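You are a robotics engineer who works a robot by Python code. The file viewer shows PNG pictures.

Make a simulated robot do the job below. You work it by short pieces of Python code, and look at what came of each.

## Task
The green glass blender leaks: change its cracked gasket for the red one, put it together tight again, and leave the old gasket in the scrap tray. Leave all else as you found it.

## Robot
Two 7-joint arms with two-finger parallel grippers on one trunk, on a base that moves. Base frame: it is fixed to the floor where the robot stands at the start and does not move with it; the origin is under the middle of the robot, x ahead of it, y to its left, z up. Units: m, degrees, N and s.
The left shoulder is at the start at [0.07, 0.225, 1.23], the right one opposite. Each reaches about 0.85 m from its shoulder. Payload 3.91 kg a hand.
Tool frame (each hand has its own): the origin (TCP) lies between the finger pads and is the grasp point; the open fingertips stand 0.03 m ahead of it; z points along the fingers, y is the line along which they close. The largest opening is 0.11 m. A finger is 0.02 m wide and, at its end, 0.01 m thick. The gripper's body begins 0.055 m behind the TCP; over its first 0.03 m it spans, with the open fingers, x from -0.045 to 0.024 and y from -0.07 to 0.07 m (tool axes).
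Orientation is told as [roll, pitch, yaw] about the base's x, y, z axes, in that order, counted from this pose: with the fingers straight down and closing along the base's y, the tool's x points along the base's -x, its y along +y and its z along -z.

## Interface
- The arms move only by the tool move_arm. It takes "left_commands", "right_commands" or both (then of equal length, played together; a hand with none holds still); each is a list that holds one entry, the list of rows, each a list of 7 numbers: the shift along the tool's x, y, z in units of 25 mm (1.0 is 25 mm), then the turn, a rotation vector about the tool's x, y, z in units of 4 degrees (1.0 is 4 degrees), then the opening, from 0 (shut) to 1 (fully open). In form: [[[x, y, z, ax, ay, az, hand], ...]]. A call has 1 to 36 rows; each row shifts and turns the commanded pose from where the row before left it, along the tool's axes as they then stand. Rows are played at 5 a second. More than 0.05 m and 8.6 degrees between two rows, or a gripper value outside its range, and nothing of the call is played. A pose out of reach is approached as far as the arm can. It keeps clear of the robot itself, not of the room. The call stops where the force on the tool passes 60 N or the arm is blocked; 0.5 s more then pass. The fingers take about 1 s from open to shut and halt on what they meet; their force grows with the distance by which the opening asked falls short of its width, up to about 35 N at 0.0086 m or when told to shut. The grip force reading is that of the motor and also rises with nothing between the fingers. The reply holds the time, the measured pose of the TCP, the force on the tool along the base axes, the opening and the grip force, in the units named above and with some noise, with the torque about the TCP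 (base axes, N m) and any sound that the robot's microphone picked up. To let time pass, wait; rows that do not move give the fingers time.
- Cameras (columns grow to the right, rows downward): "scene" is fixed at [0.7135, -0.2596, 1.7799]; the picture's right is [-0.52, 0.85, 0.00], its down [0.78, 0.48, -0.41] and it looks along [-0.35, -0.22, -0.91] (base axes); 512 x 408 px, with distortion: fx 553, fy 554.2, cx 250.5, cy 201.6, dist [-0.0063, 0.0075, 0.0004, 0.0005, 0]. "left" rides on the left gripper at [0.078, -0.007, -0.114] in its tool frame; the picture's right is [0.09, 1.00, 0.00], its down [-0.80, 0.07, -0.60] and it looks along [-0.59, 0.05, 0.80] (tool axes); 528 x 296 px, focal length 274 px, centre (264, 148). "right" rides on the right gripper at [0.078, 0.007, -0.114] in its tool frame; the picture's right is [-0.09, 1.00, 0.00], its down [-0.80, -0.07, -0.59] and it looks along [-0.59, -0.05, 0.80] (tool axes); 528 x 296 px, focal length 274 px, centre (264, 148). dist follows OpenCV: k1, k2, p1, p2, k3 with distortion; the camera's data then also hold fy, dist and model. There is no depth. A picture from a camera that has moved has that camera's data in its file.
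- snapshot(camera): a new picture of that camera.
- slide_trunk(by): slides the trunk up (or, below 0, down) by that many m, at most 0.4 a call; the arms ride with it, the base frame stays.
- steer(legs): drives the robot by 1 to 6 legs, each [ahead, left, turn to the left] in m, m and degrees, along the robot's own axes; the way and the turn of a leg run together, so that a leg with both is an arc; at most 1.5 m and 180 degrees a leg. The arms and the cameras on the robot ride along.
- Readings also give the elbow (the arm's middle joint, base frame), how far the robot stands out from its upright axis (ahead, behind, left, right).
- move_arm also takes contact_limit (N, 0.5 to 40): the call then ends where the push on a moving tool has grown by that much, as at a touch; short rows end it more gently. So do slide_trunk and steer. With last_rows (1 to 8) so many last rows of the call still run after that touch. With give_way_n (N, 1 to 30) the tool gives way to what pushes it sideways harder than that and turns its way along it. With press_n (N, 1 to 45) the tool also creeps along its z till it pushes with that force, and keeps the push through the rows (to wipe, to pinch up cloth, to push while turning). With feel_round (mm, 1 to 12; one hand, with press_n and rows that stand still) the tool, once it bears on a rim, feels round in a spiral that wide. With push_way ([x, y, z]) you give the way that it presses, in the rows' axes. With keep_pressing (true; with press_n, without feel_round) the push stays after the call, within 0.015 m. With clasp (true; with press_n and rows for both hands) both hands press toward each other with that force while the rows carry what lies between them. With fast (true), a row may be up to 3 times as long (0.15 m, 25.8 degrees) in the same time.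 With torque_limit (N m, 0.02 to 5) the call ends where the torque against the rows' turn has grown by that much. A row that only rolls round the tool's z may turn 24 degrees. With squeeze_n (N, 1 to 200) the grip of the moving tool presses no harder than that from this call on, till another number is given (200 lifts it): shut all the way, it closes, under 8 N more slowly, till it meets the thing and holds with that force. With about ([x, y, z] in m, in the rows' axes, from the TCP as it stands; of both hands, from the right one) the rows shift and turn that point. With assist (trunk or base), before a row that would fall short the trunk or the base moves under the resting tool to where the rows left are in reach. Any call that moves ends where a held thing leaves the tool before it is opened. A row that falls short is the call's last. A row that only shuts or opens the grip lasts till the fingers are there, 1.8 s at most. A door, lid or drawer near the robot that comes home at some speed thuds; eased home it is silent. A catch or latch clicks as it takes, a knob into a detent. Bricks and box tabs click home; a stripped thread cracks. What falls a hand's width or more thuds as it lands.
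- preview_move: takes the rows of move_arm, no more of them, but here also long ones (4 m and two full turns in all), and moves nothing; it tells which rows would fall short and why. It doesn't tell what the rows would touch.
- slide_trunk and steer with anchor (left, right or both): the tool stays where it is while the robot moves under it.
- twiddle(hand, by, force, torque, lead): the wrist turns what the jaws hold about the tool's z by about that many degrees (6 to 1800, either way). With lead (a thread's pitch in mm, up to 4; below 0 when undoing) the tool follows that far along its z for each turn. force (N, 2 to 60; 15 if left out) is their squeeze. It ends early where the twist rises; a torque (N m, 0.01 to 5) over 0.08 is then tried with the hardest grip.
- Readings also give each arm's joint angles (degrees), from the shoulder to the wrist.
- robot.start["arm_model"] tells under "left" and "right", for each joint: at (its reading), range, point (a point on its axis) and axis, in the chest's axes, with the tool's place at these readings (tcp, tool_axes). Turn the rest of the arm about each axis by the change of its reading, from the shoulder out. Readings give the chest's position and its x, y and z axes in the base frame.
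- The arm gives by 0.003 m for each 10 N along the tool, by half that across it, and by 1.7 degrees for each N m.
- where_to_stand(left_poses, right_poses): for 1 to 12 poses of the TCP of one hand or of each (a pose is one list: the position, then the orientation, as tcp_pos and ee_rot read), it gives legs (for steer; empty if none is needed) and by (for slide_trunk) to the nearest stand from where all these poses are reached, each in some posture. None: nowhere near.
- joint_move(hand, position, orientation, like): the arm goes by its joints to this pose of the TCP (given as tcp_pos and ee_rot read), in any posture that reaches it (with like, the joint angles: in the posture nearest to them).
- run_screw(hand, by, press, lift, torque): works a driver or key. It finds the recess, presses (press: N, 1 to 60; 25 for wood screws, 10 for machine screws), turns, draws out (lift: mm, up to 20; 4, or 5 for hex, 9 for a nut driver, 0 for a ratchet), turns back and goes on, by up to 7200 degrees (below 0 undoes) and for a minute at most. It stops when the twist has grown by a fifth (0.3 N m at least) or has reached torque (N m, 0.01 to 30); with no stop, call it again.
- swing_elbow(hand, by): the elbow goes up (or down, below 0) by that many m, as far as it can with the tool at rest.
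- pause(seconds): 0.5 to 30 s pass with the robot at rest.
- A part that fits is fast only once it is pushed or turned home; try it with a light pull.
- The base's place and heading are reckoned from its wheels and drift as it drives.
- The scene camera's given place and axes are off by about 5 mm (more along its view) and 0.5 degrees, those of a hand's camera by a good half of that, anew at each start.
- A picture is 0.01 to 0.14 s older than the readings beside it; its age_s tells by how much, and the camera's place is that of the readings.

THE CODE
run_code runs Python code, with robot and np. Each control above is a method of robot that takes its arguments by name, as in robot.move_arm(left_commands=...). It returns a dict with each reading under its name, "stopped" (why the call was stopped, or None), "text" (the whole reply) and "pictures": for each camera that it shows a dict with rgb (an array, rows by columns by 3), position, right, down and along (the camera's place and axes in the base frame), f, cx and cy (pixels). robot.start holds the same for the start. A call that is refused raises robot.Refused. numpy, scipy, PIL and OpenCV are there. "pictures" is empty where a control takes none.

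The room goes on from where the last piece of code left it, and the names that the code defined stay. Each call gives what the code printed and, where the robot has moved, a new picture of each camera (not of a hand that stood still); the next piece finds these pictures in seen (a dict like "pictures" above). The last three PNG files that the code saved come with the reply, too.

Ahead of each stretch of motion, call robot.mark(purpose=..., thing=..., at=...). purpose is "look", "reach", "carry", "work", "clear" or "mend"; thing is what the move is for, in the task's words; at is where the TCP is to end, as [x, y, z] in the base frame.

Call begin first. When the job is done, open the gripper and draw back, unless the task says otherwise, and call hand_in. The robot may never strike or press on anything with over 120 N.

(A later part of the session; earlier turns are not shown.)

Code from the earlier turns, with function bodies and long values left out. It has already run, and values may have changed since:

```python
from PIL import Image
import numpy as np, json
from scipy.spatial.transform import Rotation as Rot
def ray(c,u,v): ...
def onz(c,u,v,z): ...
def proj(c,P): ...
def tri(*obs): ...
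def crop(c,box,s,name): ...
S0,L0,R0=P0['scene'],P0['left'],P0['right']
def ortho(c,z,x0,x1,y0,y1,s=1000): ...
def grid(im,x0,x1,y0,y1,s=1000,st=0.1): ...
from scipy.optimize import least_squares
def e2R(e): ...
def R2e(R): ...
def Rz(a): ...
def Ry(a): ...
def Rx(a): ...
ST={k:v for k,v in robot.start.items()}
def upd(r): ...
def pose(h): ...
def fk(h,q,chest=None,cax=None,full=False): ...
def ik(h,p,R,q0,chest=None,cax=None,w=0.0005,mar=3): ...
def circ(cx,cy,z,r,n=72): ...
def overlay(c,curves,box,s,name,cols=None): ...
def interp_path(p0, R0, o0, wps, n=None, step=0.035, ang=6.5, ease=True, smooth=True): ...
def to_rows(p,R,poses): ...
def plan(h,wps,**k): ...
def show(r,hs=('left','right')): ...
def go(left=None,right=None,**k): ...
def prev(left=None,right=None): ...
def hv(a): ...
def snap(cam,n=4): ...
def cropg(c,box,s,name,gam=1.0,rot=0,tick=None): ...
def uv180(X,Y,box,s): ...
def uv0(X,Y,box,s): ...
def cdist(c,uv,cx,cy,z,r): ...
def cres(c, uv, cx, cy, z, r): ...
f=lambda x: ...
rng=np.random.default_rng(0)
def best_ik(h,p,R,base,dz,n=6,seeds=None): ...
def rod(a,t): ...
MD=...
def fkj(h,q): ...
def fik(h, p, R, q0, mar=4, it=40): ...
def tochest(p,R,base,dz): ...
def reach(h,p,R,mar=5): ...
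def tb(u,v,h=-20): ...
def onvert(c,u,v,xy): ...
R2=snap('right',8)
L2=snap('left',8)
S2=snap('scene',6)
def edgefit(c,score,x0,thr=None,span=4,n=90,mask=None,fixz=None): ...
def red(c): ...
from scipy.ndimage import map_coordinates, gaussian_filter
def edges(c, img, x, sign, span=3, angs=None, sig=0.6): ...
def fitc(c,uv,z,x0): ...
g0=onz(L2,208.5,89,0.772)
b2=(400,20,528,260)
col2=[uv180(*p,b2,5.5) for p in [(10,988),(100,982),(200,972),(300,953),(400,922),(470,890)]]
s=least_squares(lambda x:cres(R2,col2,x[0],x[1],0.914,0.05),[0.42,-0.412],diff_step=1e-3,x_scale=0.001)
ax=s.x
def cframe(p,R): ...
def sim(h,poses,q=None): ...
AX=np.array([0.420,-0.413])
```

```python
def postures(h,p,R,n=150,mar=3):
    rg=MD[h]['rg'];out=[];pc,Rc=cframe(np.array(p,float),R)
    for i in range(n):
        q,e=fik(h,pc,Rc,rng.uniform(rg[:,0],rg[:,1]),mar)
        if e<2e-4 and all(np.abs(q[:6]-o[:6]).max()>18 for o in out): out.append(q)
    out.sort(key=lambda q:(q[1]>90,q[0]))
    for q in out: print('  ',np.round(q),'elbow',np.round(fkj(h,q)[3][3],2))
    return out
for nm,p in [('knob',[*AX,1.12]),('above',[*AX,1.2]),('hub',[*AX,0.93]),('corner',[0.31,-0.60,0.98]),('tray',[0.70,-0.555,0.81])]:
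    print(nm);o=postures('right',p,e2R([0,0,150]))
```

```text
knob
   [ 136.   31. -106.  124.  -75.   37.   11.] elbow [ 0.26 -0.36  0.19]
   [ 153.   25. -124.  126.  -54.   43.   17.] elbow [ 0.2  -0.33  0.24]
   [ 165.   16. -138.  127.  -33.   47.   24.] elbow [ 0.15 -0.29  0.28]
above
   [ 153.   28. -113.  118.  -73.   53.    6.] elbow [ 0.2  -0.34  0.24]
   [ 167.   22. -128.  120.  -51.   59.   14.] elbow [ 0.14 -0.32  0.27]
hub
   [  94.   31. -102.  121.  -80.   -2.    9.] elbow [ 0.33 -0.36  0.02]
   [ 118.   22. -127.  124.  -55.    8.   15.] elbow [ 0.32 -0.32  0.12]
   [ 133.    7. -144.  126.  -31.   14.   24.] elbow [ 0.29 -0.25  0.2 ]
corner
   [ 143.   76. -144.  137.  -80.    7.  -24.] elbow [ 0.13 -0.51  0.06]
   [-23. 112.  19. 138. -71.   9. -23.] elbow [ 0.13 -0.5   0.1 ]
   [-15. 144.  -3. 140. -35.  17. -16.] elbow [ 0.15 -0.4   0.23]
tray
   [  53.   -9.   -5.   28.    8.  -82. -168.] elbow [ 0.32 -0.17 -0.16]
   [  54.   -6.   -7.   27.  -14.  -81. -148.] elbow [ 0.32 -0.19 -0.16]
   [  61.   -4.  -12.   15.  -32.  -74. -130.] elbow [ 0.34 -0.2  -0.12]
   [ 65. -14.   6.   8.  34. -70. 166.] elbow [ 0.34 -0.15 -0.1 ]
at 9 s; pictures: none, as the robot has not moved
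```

```python
HP=np.array([[x,y,z] for x in (-.01,.01) for y in (-.065,.065) for z in (.03,-.02)]+[[x,y,z] for x in (-.045,.024) for y in (-.07,0,.07) for z in (-.055,-.1)]+[[.1,y,z] for y in (-.025,.025) for z in (-.1,-.14)])
def jar_clear(p,R,ax=None,top=1.112,rad=0.065,bot=0.757):
    ax=AX if ax is None else ax
    P=p+HP@R.T;d=np.linalg.norm(P[:,:2]-ax,axis=1)-rad;h=P[:,2]-top
    return np.min(np.where((d>0)&(h>0),np.hypot(d,h),np.maximum(d,h)))
def wfk(h,q):
    p,R,_,P=fkj(h,q);c=np.array(ST['chest position']);C=np.array(ST['chest axes']).T;return c+C@p,C@R,c+P@C.T
q0=np.array(ST['right_joint angles'])
pa=np.r_[AX,1.20]
for yaw in (0,10):
    q1,e=fik('right',*cframe(pa,e2R([0,0,yaw])),[158,26,-118,119,-66,55,150]);print(yaw,q1,e)
    for s in np.linspace(0,1,11):
        p,R,P=wfk('right',q0+(q1-q0)*s);print('   ',p,R2e(R).round(),round(jar_clear(p,R),3))
for mid in ([0.36,-0.70,1.10],[0.42,-0.66,1.12],[0.30,-0.70,1.2]):
    wps=[(np.array(mid),e2R([0,-15,15]),1.0),(pa,e2R([0,0,10]),0.75)]
    prev(right=plan('right',wps))
```

```text
0 [ 157.0963   26.5692 -117.1814  118.2762  -67.0552   54.5984  157.9662] 1.9219432987178544e-06
    [ 0.183  -0.7554  0.9862] [ -0. -50.   8.] 0.284
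    [ 0.2641 -0.718   0.9923] [ 20. -54.  -2.] 0.209
    [ 0.3324 -0.6736  1.0139] [ 37. -53.  -9.] 0.143
    [ 0.3843 -0.6251  1.0447] [ 46. -49.  -8.] 0.085
    [ 0.4192 -0.5759  1.0785] [ 49. -43.  -3.] 0.033
    [ 0.4387 -0.5293  1.1106] [ 48. -36.   5.] 0.015
    [ 0.4458 -0.4885  1.1378] [ 43. -27.  11.] 0.041
    [ 0.4442 -0.4557  1.1591] [ 36. -18.  15.] 0.021
    [ 0.4377 -0.4323  1.1752] [26. -9. 14.] 0.008
    [ 0.4291 -0.4184  1.188 ] [14. -2.  9.] 0.031
    [ 0.42  -0.413  1.2  ] [0. 0. 0.] 0.058
10 [ 158.0905   26.2278 -118.2758  118.4607  -65.6419   55.0328  148.4469] 6.29523660851371e-05
    [ 0.183  -0.7554  0.9862] [ -0. -50.   8.] 0.284
    [ 0.2648 -0.7177  0.9926] [ 18. -55.  -1.] 0.208
    [ 0.3335 -0.6728  1.0147] [ 35. -55.  -6.] 0.142
    [ 0.3856 -0.6238  1.0459] [ 44. -52.  -5.] 0.083
    [ 0.4204 -0.574   1.0801] [ 47. -47.   1.] 0.031
    [ 0.4395 -0.5271  1.1123] [ 45. -40.   9.] 0.013
    [ 0.4461 -0.4861  1.1393] [ 41. -32.  17.] 0.039
    [ 0.4443 -0.4535  1.1602] [ 34. -22.  21.] 0.022
    [ 0.4376 -0.4305  1.1758] [ 25. -12.  22.] 0.01
    [ 0.4289 -0.4174  1.1882] [14. -4. 18.] 0.031
    [ 0.42  -0.413  1.2  ] [-0. -0. 10.] 0.058
right hand would fall short: row 17, 18 (row 17: joint 2, 5 at its end (1 is at the shoulder); short by 0.01 m and 1.0 degrees; another posture of the arm reaches the last pose; with assist the robot looks for a place from which the rows are in reach)
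right hand would fall short: row 17, 18 (row 17: joint 2, 5 at its end (1 is at the shoulder); short by 0.01 m and 1.0 degrees; another posture of the arm reaches the last pose; with assist the robot looks for a place from which the rows are in reach)
right hand would fall short: row 18, 19 (row 18: joint 2, 5 at its end (1 is at the shoulder); short by 0.008 m and 1.0 degrees; another posture of the arm reaches the last pose; with assist the robot looks for a place from which the rows are in reach)
at 9 s; pictures: scene
```

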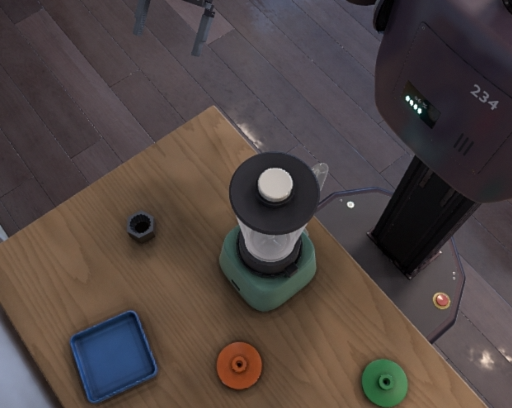

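```python
for pm,em in [([0.41,-0.56,1.22],[0,-10,70]),([0.42,-0.54,1.23],[0,-8,75])]:
    pm=np.array(pm);Rm=e2R(em)
    q1,e=fik('right',*cframe(pm,Rm),[158,40,-130,119,-66,55,70]);print(q1,e)
    for s in np.linspace(0,1,11):
        p,R,P=wfk('right',q0+(q1-q0)*s);print('   ',p,R2e(R).round(),round(jar_clear(p,R),3))
    print(sim('right',interp_path(pm,Rm,1,[(np.r_[AX,1.19],e2R([0,0,0]),1),(np.r_[AX,1.115],e2R([0,0,0]),1)]),q1)[-1])
```

```text
[ 165.9351   44.6446 -137.7103  112.5202  -76.993    54.625    55.0072] 1.0641693424229562e-06
    [ 0.183  -0.7554  0.9862] [ -0. -50.   8.] 0.284
    [ 0.2495 -0.7205  0.9824] [  8. -56.  10.] 0.22
    [ 0.3076 -0.6829  0.993 ] [ 14. -60.  16.] 0.164
    [ 0.3537 -0.6454  1.013 ] [ 16. -61.  25.] 0.117
    [ 0.387  -0.611   1.0381] [ 14. -61.  38.] 0.081
    [ 0.4085 -0.5826  1.0648] [ 10. -57.  51.] 0.056
    [ 0.4205 -0.5622  1.0918] [  7. -51.  61.] 0.042
    [ 0.4255 -0.5509  1.1192] [  5. -43.  68.] 0.038
    [ 0.4251 -0.5481  1.1486] [  4. -32.  72.] 0.046
    [ 0.4201 -0.5521  1.1818] [  2. -21.  72.] 0.07
    [ 0.41 -0.56  1.22] [  0. -10.  70.] 0.102
(array([ 142.0506,   29.3208, -113.7254,  124.9219,  -66.7418,   38.6439,  163.6476]), np.float64(1.2580108912723095e-06))
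[ 165.9454   38.5641 -137.0657  111.0332  -74.2427   57.705    53.4963] 2.140515321622529e-07
    [ 0.183  -0.7554  0.9862] [ -0. -50.   8.] 0.284
    [ 0.253  -0.7197  0.9835] [  8. -56.  11.] 0.218
    [ 0.3136 -0.6807  0.9958] [ 13. -60.  18.] 0.16
    [ 0.3614 -0.6414  1.0179] [ 14. -62.  29.] 0.112
    [ 0.3955 -0.6049  1.0449] [ 11. -62.  43.] 0.075
    [ 0.4172 -0.5743  1.0731] [  7. -58.  56.] 0.048
    [ 0.4292 -0.5517  1.1012] [  4. -51.  67.] 0.033
    [ 0.4341 -0.5381  1.1293] [  3. -42.  74.] 0.028
    [ 0.4338 -0.533   1.159 ] [  3. -31.  77.] 0.042
    [ 0.4292 -0.5346  1.1921] [  2. -20.  77.] 0.069
    [ 0.42 -0.54  1.23] [ 0. -8. 75.] 0.102
(array([ 141.9287,   29.3599, -113.5978,  124.9067,  -66.8852,   38.5977,  163.6107]), np.float64(1.39423495030116e-06))
at 9 s; pictures: none, as the robot has not moved
```

```python
pm=np.array([0.405,-0.585,1.225]);em=[0,-18,75];Rm=e2R(em)
q1,e=fik('right',*cframe(pm,Rm),[160,48,-135,112,-72,50,55]);print(q1,e)
cl=min(jar_clear(*wfk('right',q0+(q1-q0)*s)[:2]) for s in np.linspace(0,1,31));print(cl)
if e<3e-4 and cl>0.05:
    robot.mark(purpose="reach",thing="blender jar (knob on its lid)",at=[0.42,-0.413,1.115])
    r=upd(robot.joint_move(hand='right',position=[float(x) for x in pm],orientation=em,like=[float(x) for x in q1]));show(r,['right'])
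    R3=snap('right',6);cropg(R3,(150,40,380,200),5,'r.png',0.7)
```

```text
[ 165.9753   50.3946 -140.4662  108.1884  -79.9945   57.5605   41.777 ] 7.786217065088548e-07
0.06382192904209918
t 13.8 stopped: None
right [0.4043, -0.5857, 1.2234] [-0.1, -18.2, 74.9] F [0.1, 0.5, -0.2] T [-0.03, 0.0, 0.01] w 0.1099 g 0.1 q [165.8, 51.5, -138.9, 109.1, -81.0, 57.1, 42.5]
at 14 s; pictures: scene, right, r.png
```

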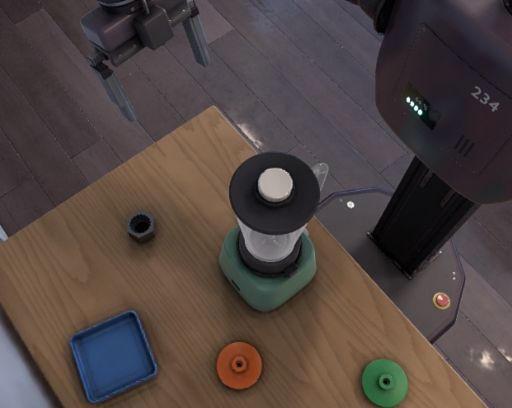

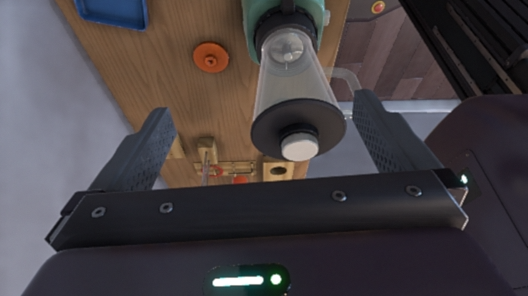

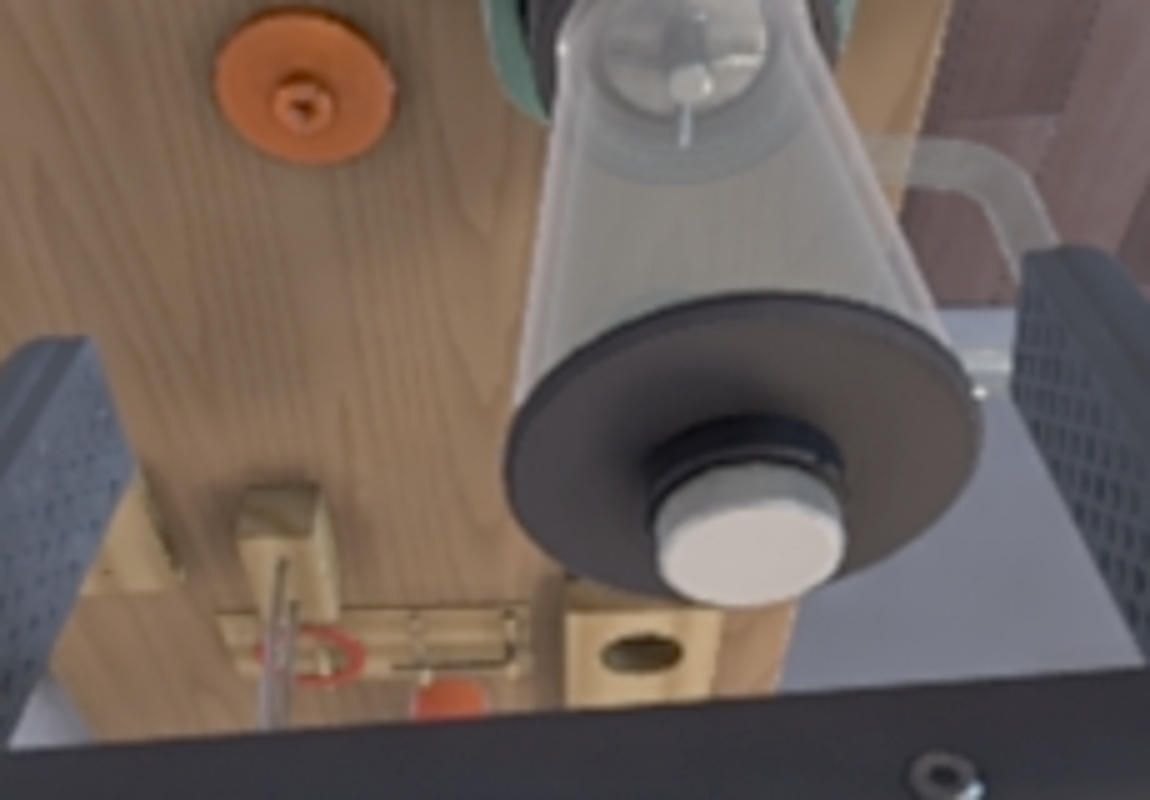

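```python
b3=(150,40,380,200)
k3=uv0(752,549,b3,5);k2=uv180(142,160,b2,5.5)
X,e=tri((R3,*k3),(R2,*k2));print(X,e, onz(R3,*k3,1.11))
AX=onz(R3,*k3,1.11)[:2]
rows=plan('right',[(np.r_[AX,1.17],e2R([0,0,5]),0.75)]);prev(right=rows)
r=go(right=rows)
R4=snap('right',6);cropg(R4,(150,0,380,200),5,'r.png',0.7)
```

```text
[ 0.416  -0.4109  1.1135] [0.0004, 0.0004] [ 0.4171 -0.4064  1.11  ]
every row is in reach
t 17.7 stopped: None
right [0.4183, -0.4062, 1.1712] [-0.1, 0.3, 5.1] F [-0.2, 0.5, -0.6] T [-0.01, -0.01, -0.01] w 0.0833 g 0.1 q [149.0, 28.1, -110.6, 121.4, -70.6, 48.4, 156.4]
  > right joints allow a turn about the tool's z of: [10.0, -340.0]
at 18 s; pictures: scene, right, r.png
```

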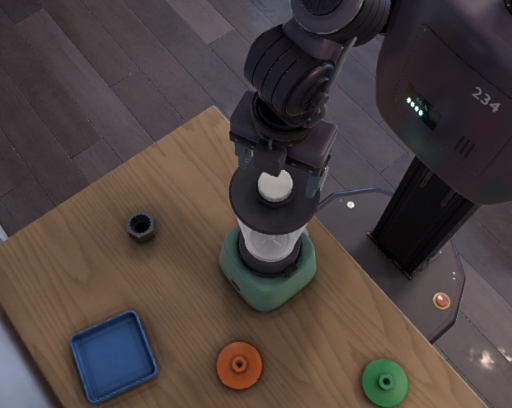

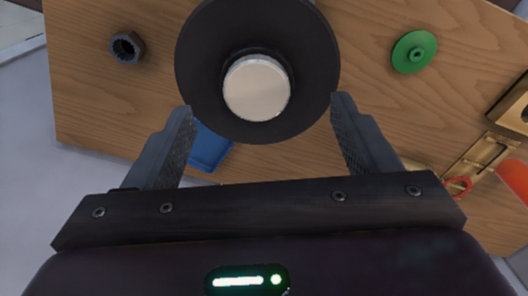

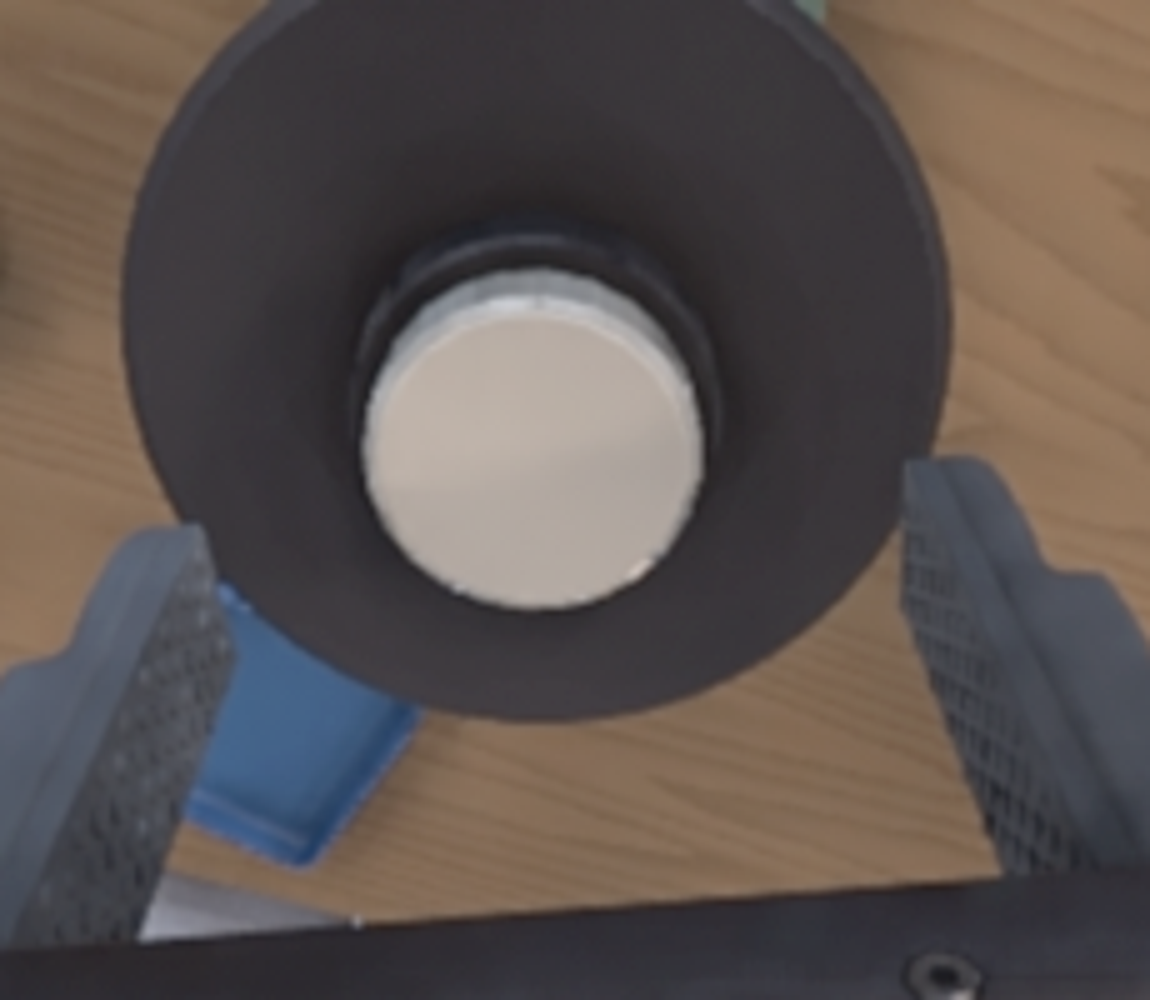

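```python
p,R=pose('right')
w=ST['right_gripper_width']/2
b4=(150,0,380,200)
tips=np.array([[.01,-w,.03],[-.01,-w,.03],[.01,w,.03],[-.01,w,.03]])
print(proj(R4,p+tips@R.T));print(np.array([uv0(*q,b4,5) for q in [(200,524),(236,655),(905,463),(900,600)]]))
print('cam in tool',R.T@(R4['position']-p),R.T@R4['right'],R.T@R4['down'],R.T@R4['along'])
def gray(c): return c['rgb'].astype(float).mean(2)
k4=uv0(534,455,b4,5)
X,e=tri((R3,*k3),(R4,*k4));print(X,e)
e4=edges(R4,gray(R4),[*X[:2],X[2],0.0235],-1,span=4,angs=np.arange(-85,90,5)+5)
e3=edges(R3,gray(R3),[*X[:2],X[2],0.0235],-1,span=3,angs=np.arange(-80,85,5)+83)
s=least_squares(lambda x:np.r_[cres(R4,e4,*x),cres(R3,e3,*x)],[*X,0.0235],diff_step=1e-3,x_scale=.001,loss='soft_l1',f_scale=.3);print('knob',s.x,np.abs(s.fun).mean())
KN=s.x
l4=edges(R4,gray(R4),[*KN[:2],1.083,0.062],1,span=5,angs=np.arange(-90,95,5)+5)
l3=edges(R3,gray(R3),[*KN[:2],1.083,0.062],1,span=4,angs=np.r_[np.arange(-90,-35,5),np.arange(40,90,5)]+83)
s=least_squares(lambda x:np.r_[cres(R4,l4,*x),cres(R3,l3,*x)],[*KN[:2],1.083,0.062],diff_step=1e-3,x_scale=.001,loss='soft_l1',f_scale=.3);print('lid',s.x,np.abs(s.fun).mean())
LD=s.x
cv=[circ(*KN),circ(*LD),circ(*KN[:2],KN[2]-0.015,KN[3]),circ(*KN[:2],LD[2]+0.008,0.027),circ(*KN[:2],LD[2],0.027)]
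overlay(R3,cv,(240,90,360,170),10,'r.png');overlay(R4,cv,b4,5,'r2.png')
```

```text
[[191.0317 104.6994]
 [198.9042 133.3206]
 [335.5585  93.0139]
 [333.3771 123.2145]]
[[189.5 104.3]
 [196.7 130.5]
 [330.5  92.1]
 [329.5 119.5]]
cam in tool [ 0.0803  0.0072 -0.1131] [-0.0883  0.9961 -0.    ] [-0.8012 -0.0711 -0.5943] [-0.592  -0.0525  0.8043]
[ 0.4159 -0.4114  1.1133] [0.0003, 0.0003]
knob [ 0.416  -0.4114  1.1158  0.0221] 0.2014260258061255
lid [ 0.4163 -0.4115  1.0889  0.0611] 0.34936960222539654
at 18 s; pictures: r.png, r2.png
```

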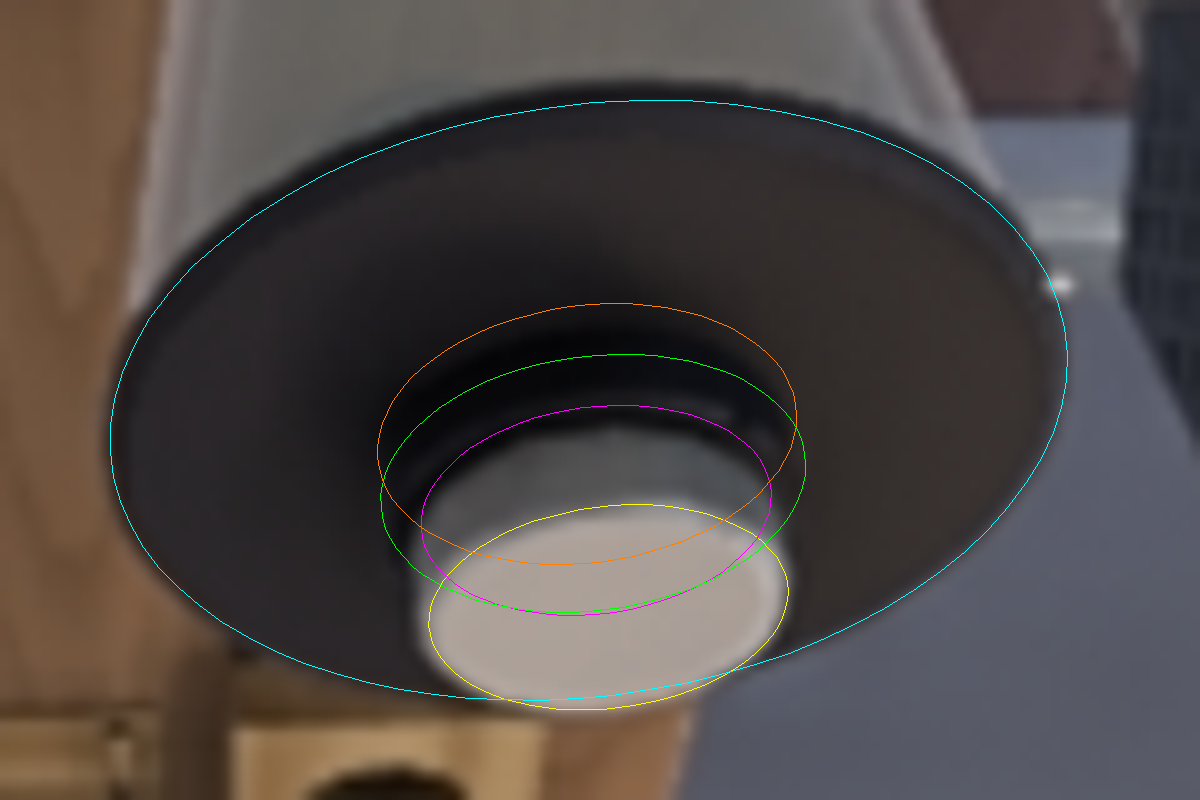

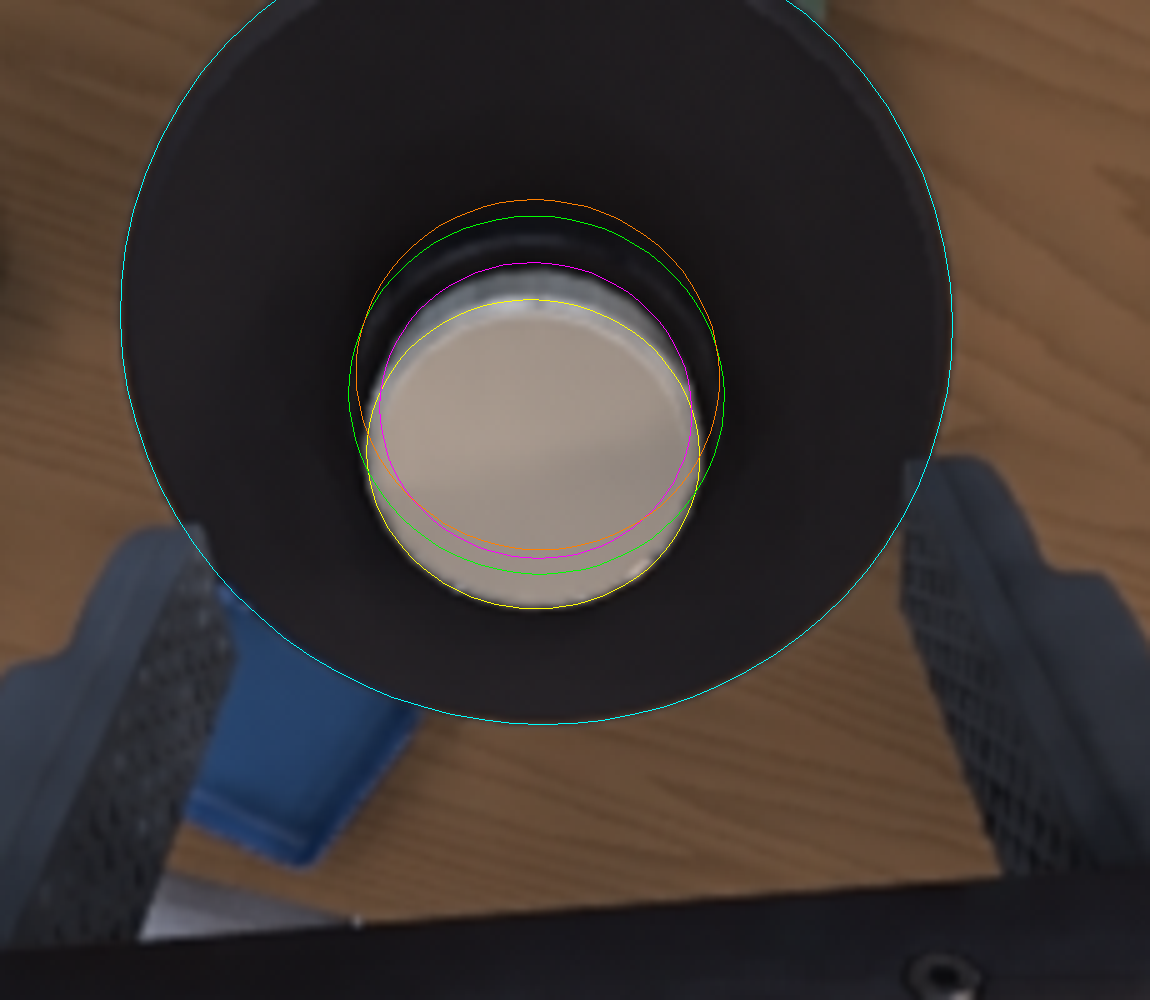

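```python
CT={}
for h,c in (('left',L0),('right',R0)):
    p=np.array(robot.start[h+'_tcp_pos']);R=e2R(robot.start[h+'_ee_rot'])
    CT[h]=(R.T@(c['position']-p),R.T@np.stack([c['right'],c['down'],c['along']],1));print(h,CT[h][0],CT[h][1].T)
def campose(h,c):
    C=np.stack([c['right'],c['down'],c['along']],1);R=Rot.from_matrix(C@CT[h][1].T).as_matrix();return c['position']-R@CT[h][0],R
print(campose('right',R4)[0],R2e(campose('right',R4)[1]))
AX=np.array([0.4160,-0.4098])
p0,Rr=campose('right',R4)
ps=interp_path(p0,Rr,0.75,[(np.r_[AX,1.124],e2R([0,0,5]),0.62)],n=5)
r=go(right=to_rows(p0,Rr,ps)+[[0,0,0,0,0,0,0.62]]*2,contact_limit=6)
R5=snap('right',4);cropg(R5,(130,0,400,200),5,'r.png',0.6)
```

```text
left [ 0.0785 -0.0076 -0.1143] [[ 0.0885  0.9961  0.0021]
 [-0.8011  0.0725 -0.594 ]
 [-0.5919  0.0508  0.8044]]
right [ 0.0791  0.0069 -0.1138] [[-0.0867  0.9962  0.0006]
 [-0.8002 -0.0692 -0.5957]
 [-0.5936 -0.0521  0.8032]]
[ 0.4168 -0.406   1.1703] [-0.054   0.4056  5.0038]
t 20.1 stopped: None
right [0.4168, -0.412, 1.1246] [0.0, 0.2, 5.0] F [-0.9, 0.4, 1.0] T [0.01, 0.0, -0.02] w 0.0682 g 0.0 q [144.3, 29.3, -113.0, 125.7, -66.6, 40.9, 159.8]
  > right joints allow a turn about the tool's z of: [10.0, -340.0]
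at 20 s; pictures: scene, right, r.png
```

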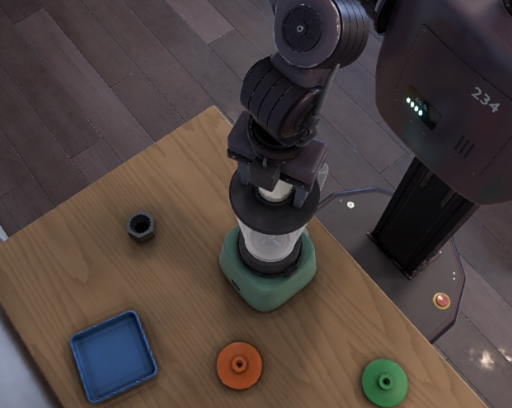

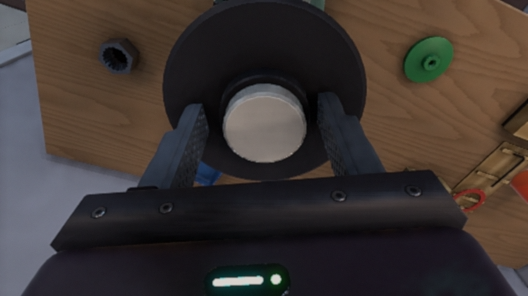

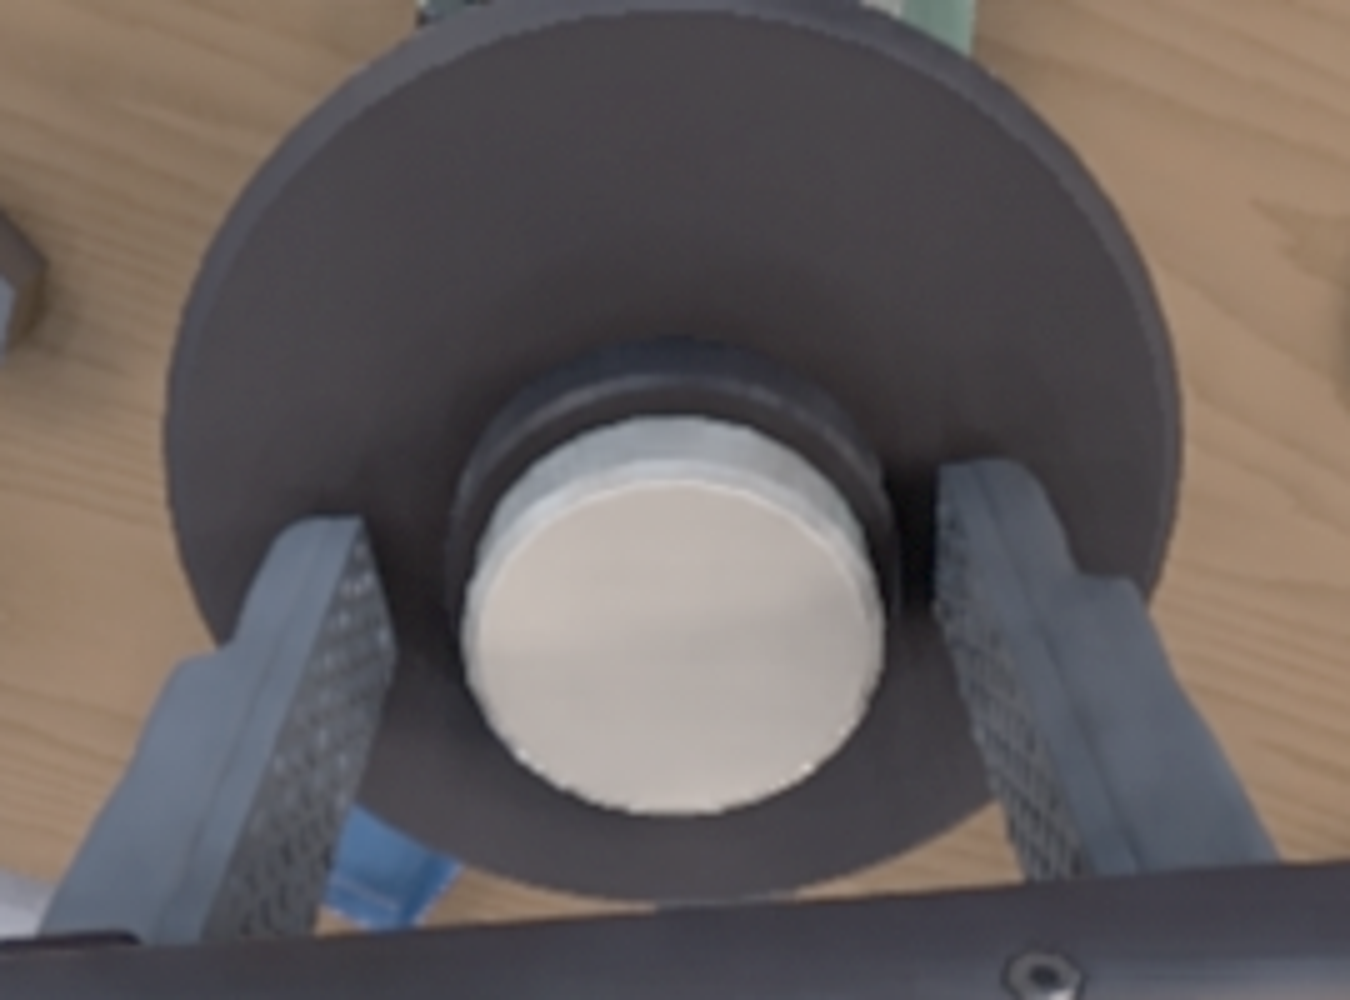

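```python
for i in range(4): print(robot.snapshot(camera='right')['pictures']['right']['position'])
NOM={'right':np.array([0.078,0.007,-0.114]),'left':np.array([0.078,-0.007,-0.114])}
def nomaxes(h):
    s=1 if h=='left' else -1
    r=np.array([0.0880*s,0.9961,0]);a=np.array([-0.5922,0.0522*s,0.8041]);r/=np.linalg.norm(r);a-=r*(a@r);a/=np.linalg.norm(a);return np.stack([r,np.cross(a,r),a],1)
for h in NOM: CT[h]=(NOM[h],nomaxes(h))
def toolcam(h,c):
    d=dict(c);d['position']=CT[h][0];d['right'],d['down'],d['along']=CT[h][1].T;return d
print(campose('right',R5)[0],R2e(campose('right',R5)[1]))
p5=campose('right',R5)[0]
e5=edges(R5,gray(R5),KN,-1,span=5,angs=np.arange(-85,90,5)+5)
s=least_squares(lambda x:np.r_[cres(R5,e5,*x,KN[3])],KN[:3],diff_step=1e-3,x_scale=.001,loss='soft_l1',f_scale=.3);print('knob',s.x,np.abs(s.fun).mean())
l5=edges(R5,gray(R5),LD,1,span=6,angs=np.r_[np.arange(-130,-85,5),np.arange(-20,25,5),np.arange(85,130,5)]+5)
s=least_squares(lambda x:np.r_[cres(R5,l5,*x,LD[3])],LD[:3],diff_step=1e-3,x_scale=.001,loss='soft_l1',f_scale=.3);print('lid',s.x,np.abs(s.fun).mean())
T5=toolcam('right',R5);w=0.0682/2
tips=np.array([[.01,-w,.03],[-.01,-w,.03],[.01,w,.03],[-.01,w,.03]])
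print(proj(T5,tips));print(np.array([uv0(*q,(130,0),5) for q in [(360,517),(396,650),(941,466),(935,600)]]))
```

```text
[ 0.3374 -0.4131  1.2387]
[ 0.3374 -0.4131  1.2387]
[ 0.3374 -0.4131  1.2387]
[ 0.3374 -0.4131  1.2387]
[ 0.4153 -0.4137  1.1244] [-0.2266  0.2259  5.0817]
knob [ 0.4155 -0.4135  1.1161] 0.1344442561104494
lid [ 0.4165 -0.4137  1.0884] 0.28199410688854437
[[203.5259  99.1583]
 [210.5705 128.3435]
 [322.3696  89.4899]
 [321.1106 119.9884]]
[[201.5 102.9]
 [208.7 129.5]
 [317.7  92.7]
 [316.5 119.5]]
at 20 s; pictures: none, as the robot has not moved
```

```python
r=go(right=[[0,0.0019/0.025,0.0005/0.025,0,0,0,0.55],[0,0,0,0,0,0,0.0],[0,0,0,0,0,0,0.0],[0,0,0,0,0,0,0.0],[0,0,0,0,0,0,0.0]])
print(r['text'])
```

```text
t 21.4 stopped: None
right [0.4166, -0.4093, 1.1241] [0.0, -0.1, 4.9] F [-0.9, -2.0, 1.4] T [0.03, -0.02, 0.01] w 0.0531 g 34.7 q [144.1, 29.1, -112.6, 125.8, -66.4, 40.6, 160.5]
  > right joints allow a turn about the tool's z of: [10.0, -340.0]
time: 21.4
left_tcp_pos: [0.7309, 0.0099, 1.0701]
left_ee_rot: [-0.1, 0.4, 69.5]
left_wrist_force: [0.7, -0.2, 0.9]
left_mean force: [-0.04, -0.09, 0.01]
left_ft_torque: [-0.01, -0.01, 0.02]
left_gripper_width: 0.1102
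left_grip_force: 0.1
left_joint angles: [140.9, 51.9, -147.7, 86.9, -77.6, 29.5, -156.9]
left_elbow: [0.4685, 0.1418, 1.369]
right_tcp_pos: [0.4166, -0.4093, 1.1241]
right_ee_rot: [0.0, -0.1, 4.9]
right_wrist_force: [-0.9, -2.0, 1.4]
right_mean force: [-0.6, -2.44, 1.79]
right_ft_torque: [0.03, -0.02, 0.01]
right_gripper_width: 0.0531
right_grip_force: 34.7
right_joint angles: [144.1, 29.1, -112.6, 125.8, -66.4, 40.6, 160.5]
right_elbow: [0.2111, -0.6271, 1.444]
right joints allow a turn about the tool's z of: [10.0, -340.0]
trunk travel left (down, up): [-0.725, 0.215]
robot x, y, heading: [0.1135, -0.2112, -20.4]
stands out: [0.57, 0.265, 0.531, 0.426]
chest position: [0.1193, -0.2132, 1.2301]
chest axes: [[0.9366, -0.3504, -0.0036], [0.3504, 0.9366, -0.0006], [0.0036, -0.0007, 1.0]]
at 21 s; pictures: scene, right
```

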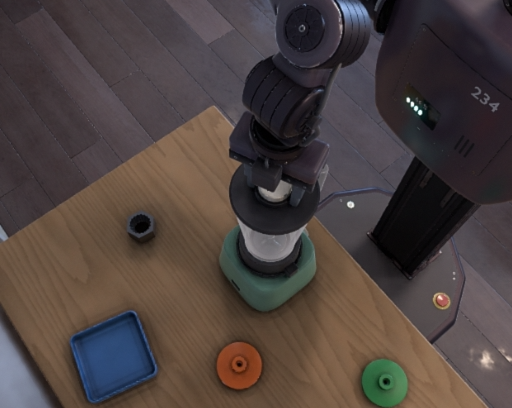

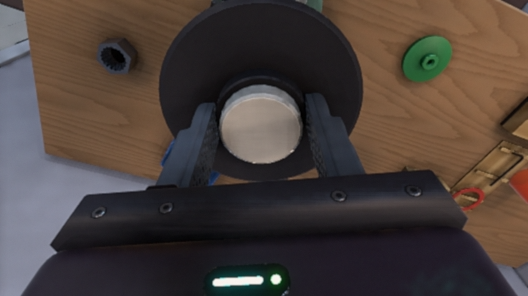

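```python
Sa=snap('scene',4)
robot.mark(purpose="work",thing="blender jar (unscrew from its collar)",at=[0.416,-0.411,1.126])
r=go(right=[[0,0,0,0,0,-a/4,0] for a in (2,3,4,5,5,5,4,2)],torque_limit=1.8)
Sb=snap('scene',4)
def pair(a,b,box,s,name,gam=0.7):
    A=[np.array(Image.fromarray((255*(c['rgb']/255.)**gam).astype(np.uint8)).crop(box).resize((int((box[2]-box[0])*s),int((box[3]-box[1])*s)),Image.BICUBIC)) for c in (a,b)]
    Image.fromarray(np.hstack(A)).save(name)
pair(Sa,Sb,(205,130,355,325),5,'s.png')
```

```text
t 23.3 stopped: None
right [0.4167, -0.4088, 1.1244] [-0.1, 0.0, 35.0] F [-0.8, -3.1, 1.0] T [0.01, -0.05, -0.11] w 0.0531 g 35.2 q [146.5, 28.2, -115.0, 126.0, -63.6, 41.6, 131.2]
  > right joints allow a turn about the tool's z of: [40.0, -310.0]
at 23 s; pictures: scene, right, s.png
```

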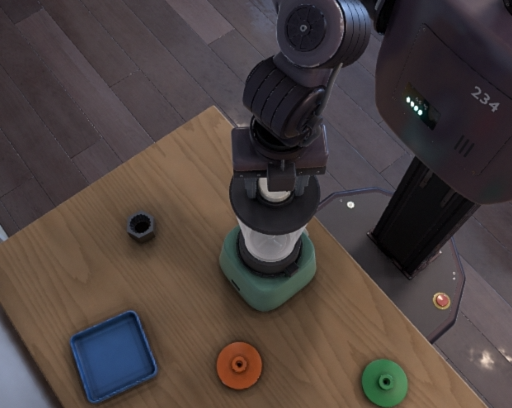

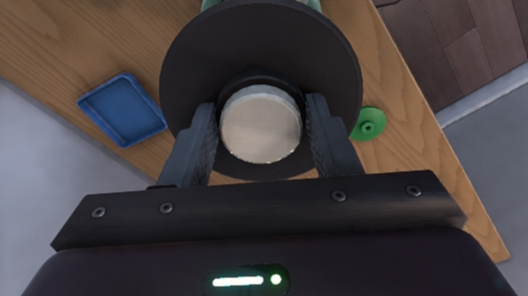

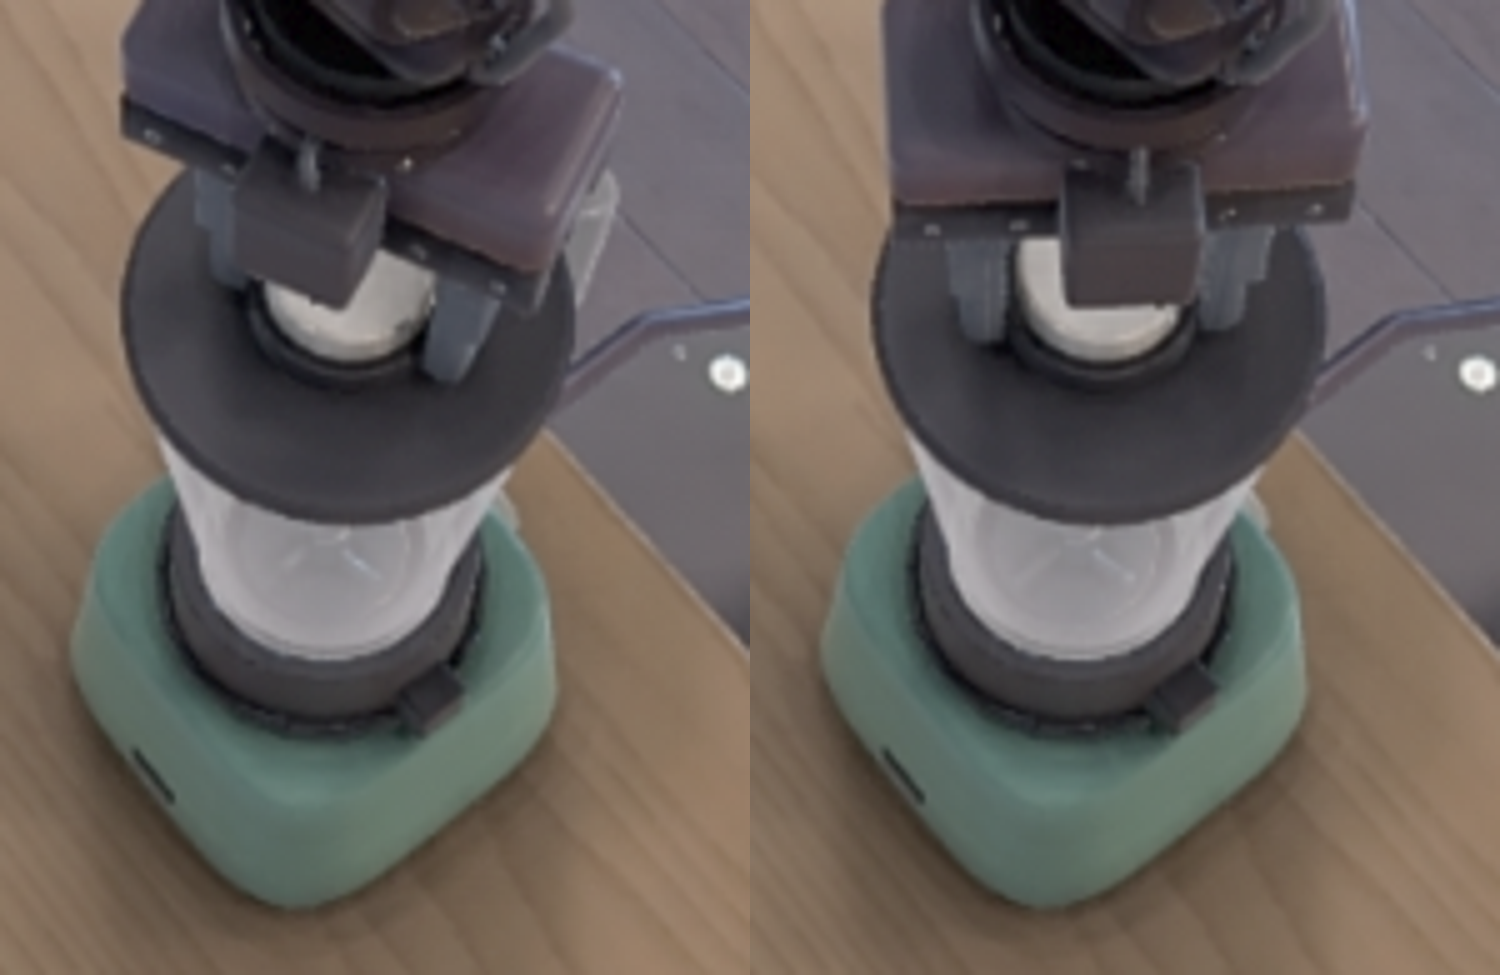

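```python
def turnrows(deg,rise,op=0.0,step=8.0):
    # deg>0: anticlockwise seen from above; rise in m
    n=int(np.ceil(abs(deg)/step))+1;v=np.ones(n);v[0]=v[-1]=0.5;v/=v.sum()
    return [[0,0,float(-rise*f/0.025),0,0,float(-deg*f/4),op] for f in v]
R6=snap('right',4)
r=go(right=turnrows(150,0.0013)+[[0]*7]*2,torque_limit=1.2);print(r.get('right_mean force'))
R7=snap('right',4);Sc=snap('scene',4)
pair(Sa,Sc,(205,130,355,325),5,'s.png')
```

```text
t 27.7 stopped: None
right [0.4152, -0.4101, 1.1278] [-0.1, 0.0, -175.1] F [-2.6, -2.3, 4.2] T [-0.09, 0.16, -0.11] w 0.0531 g 35.2 q [150.4, 26.9, -119.0, 126.4, -58.9, 43.2, -17.6]
  > right joints allow a turn about the tool's z of: [190.0, -160.0]
[-2.01, -2.63, 4.3]
at 28 s; pictures: scene, right, s.png
```

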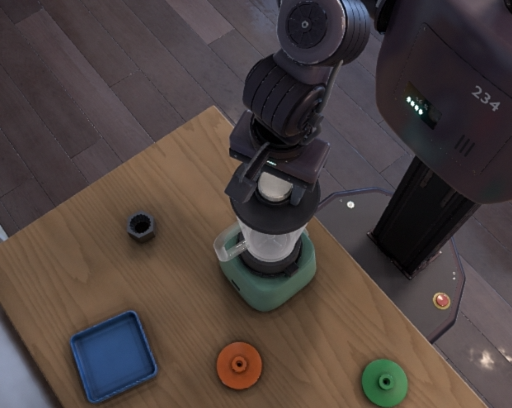

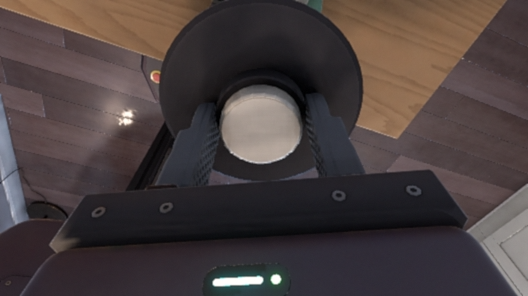

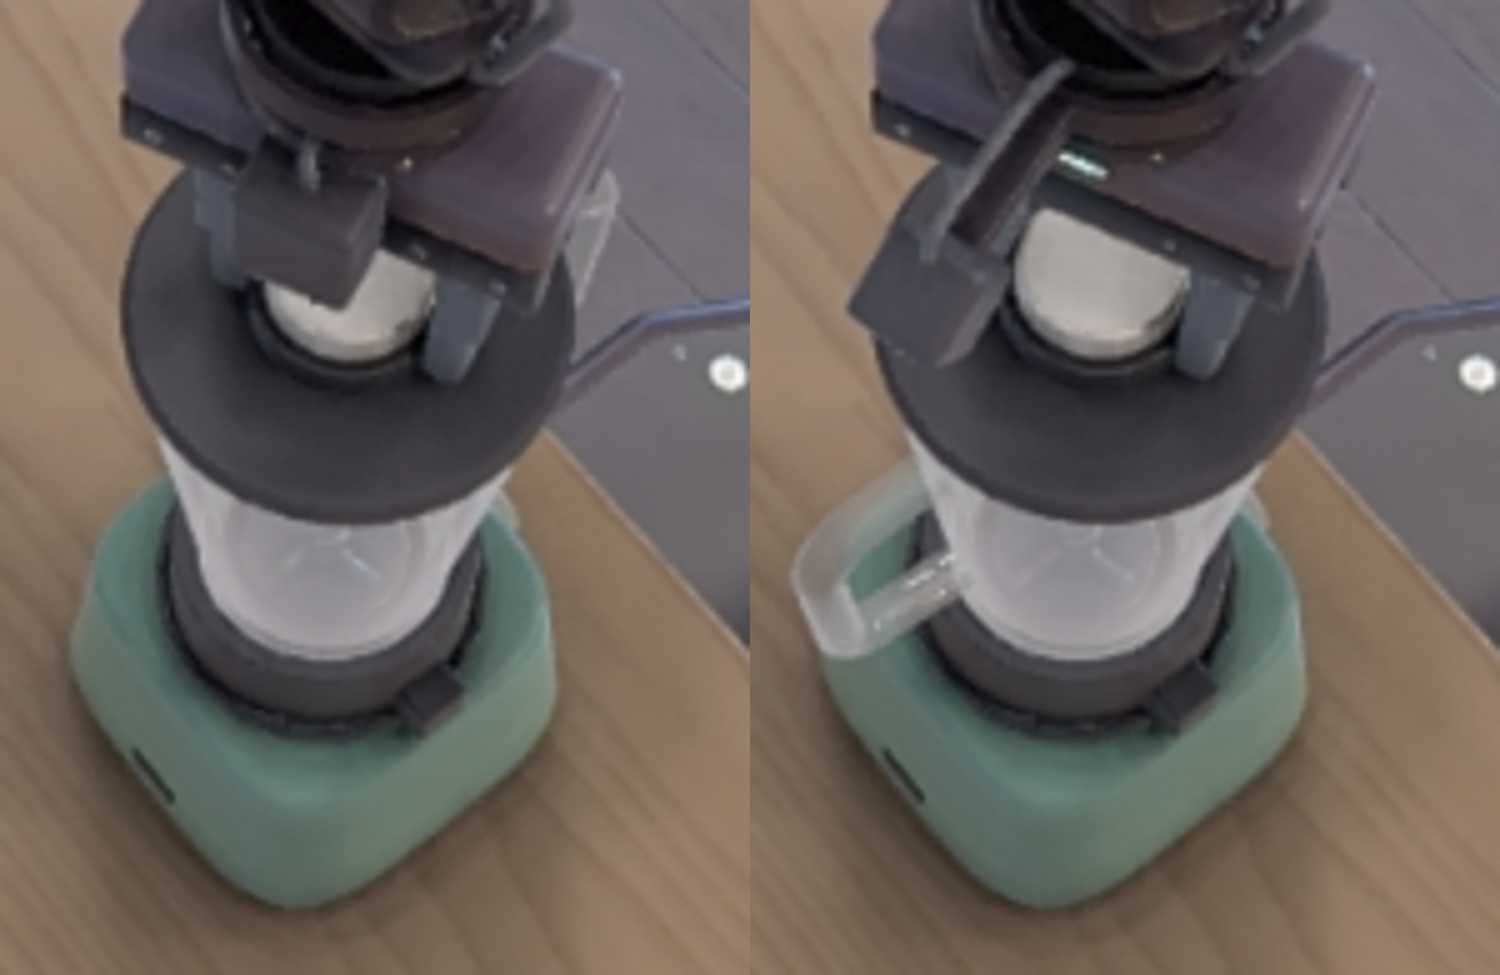

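```python
def wrow(h,d,op,R=None):
    R=pose(h)[1] if R is None else R
    return [float(x) for x in R.T@np.array(d)/0.025]+[0,0,0,op]
rows=turnrows(145,0.0032);d=wrow('right',[-0.0003,-0.0004,0],0)
rows[0][0]+=d[0];rows[0][1]+=d[1]
r=go(right=rows+[[0]*7]*2,torque_limit=1.2);print(r.get('right_mean force'))
R8=snap('right',4);Sd=snap('scene',4)
pair(Sa,Sd,(205,130,355,325),5,'s.png')
```

```text
t 32.2 stopped: None
right [0.4167, -0.4091, 1.1285] [-0.2, 0.1, -30.2] F [0.0, -0.7, -5.0] T [0.06, 0.04, -0.02] w 0.0531 g 35.1 q [151.8, 26.3, -120.0, 126.2, -57.7, 44.2, -162.3]
  > right joints allow a turn about the tool's z of: [340.0, -10.0]
[-0.61, -1.67, -5.32]
at 32 s; pictures: scene, right, s.png
```

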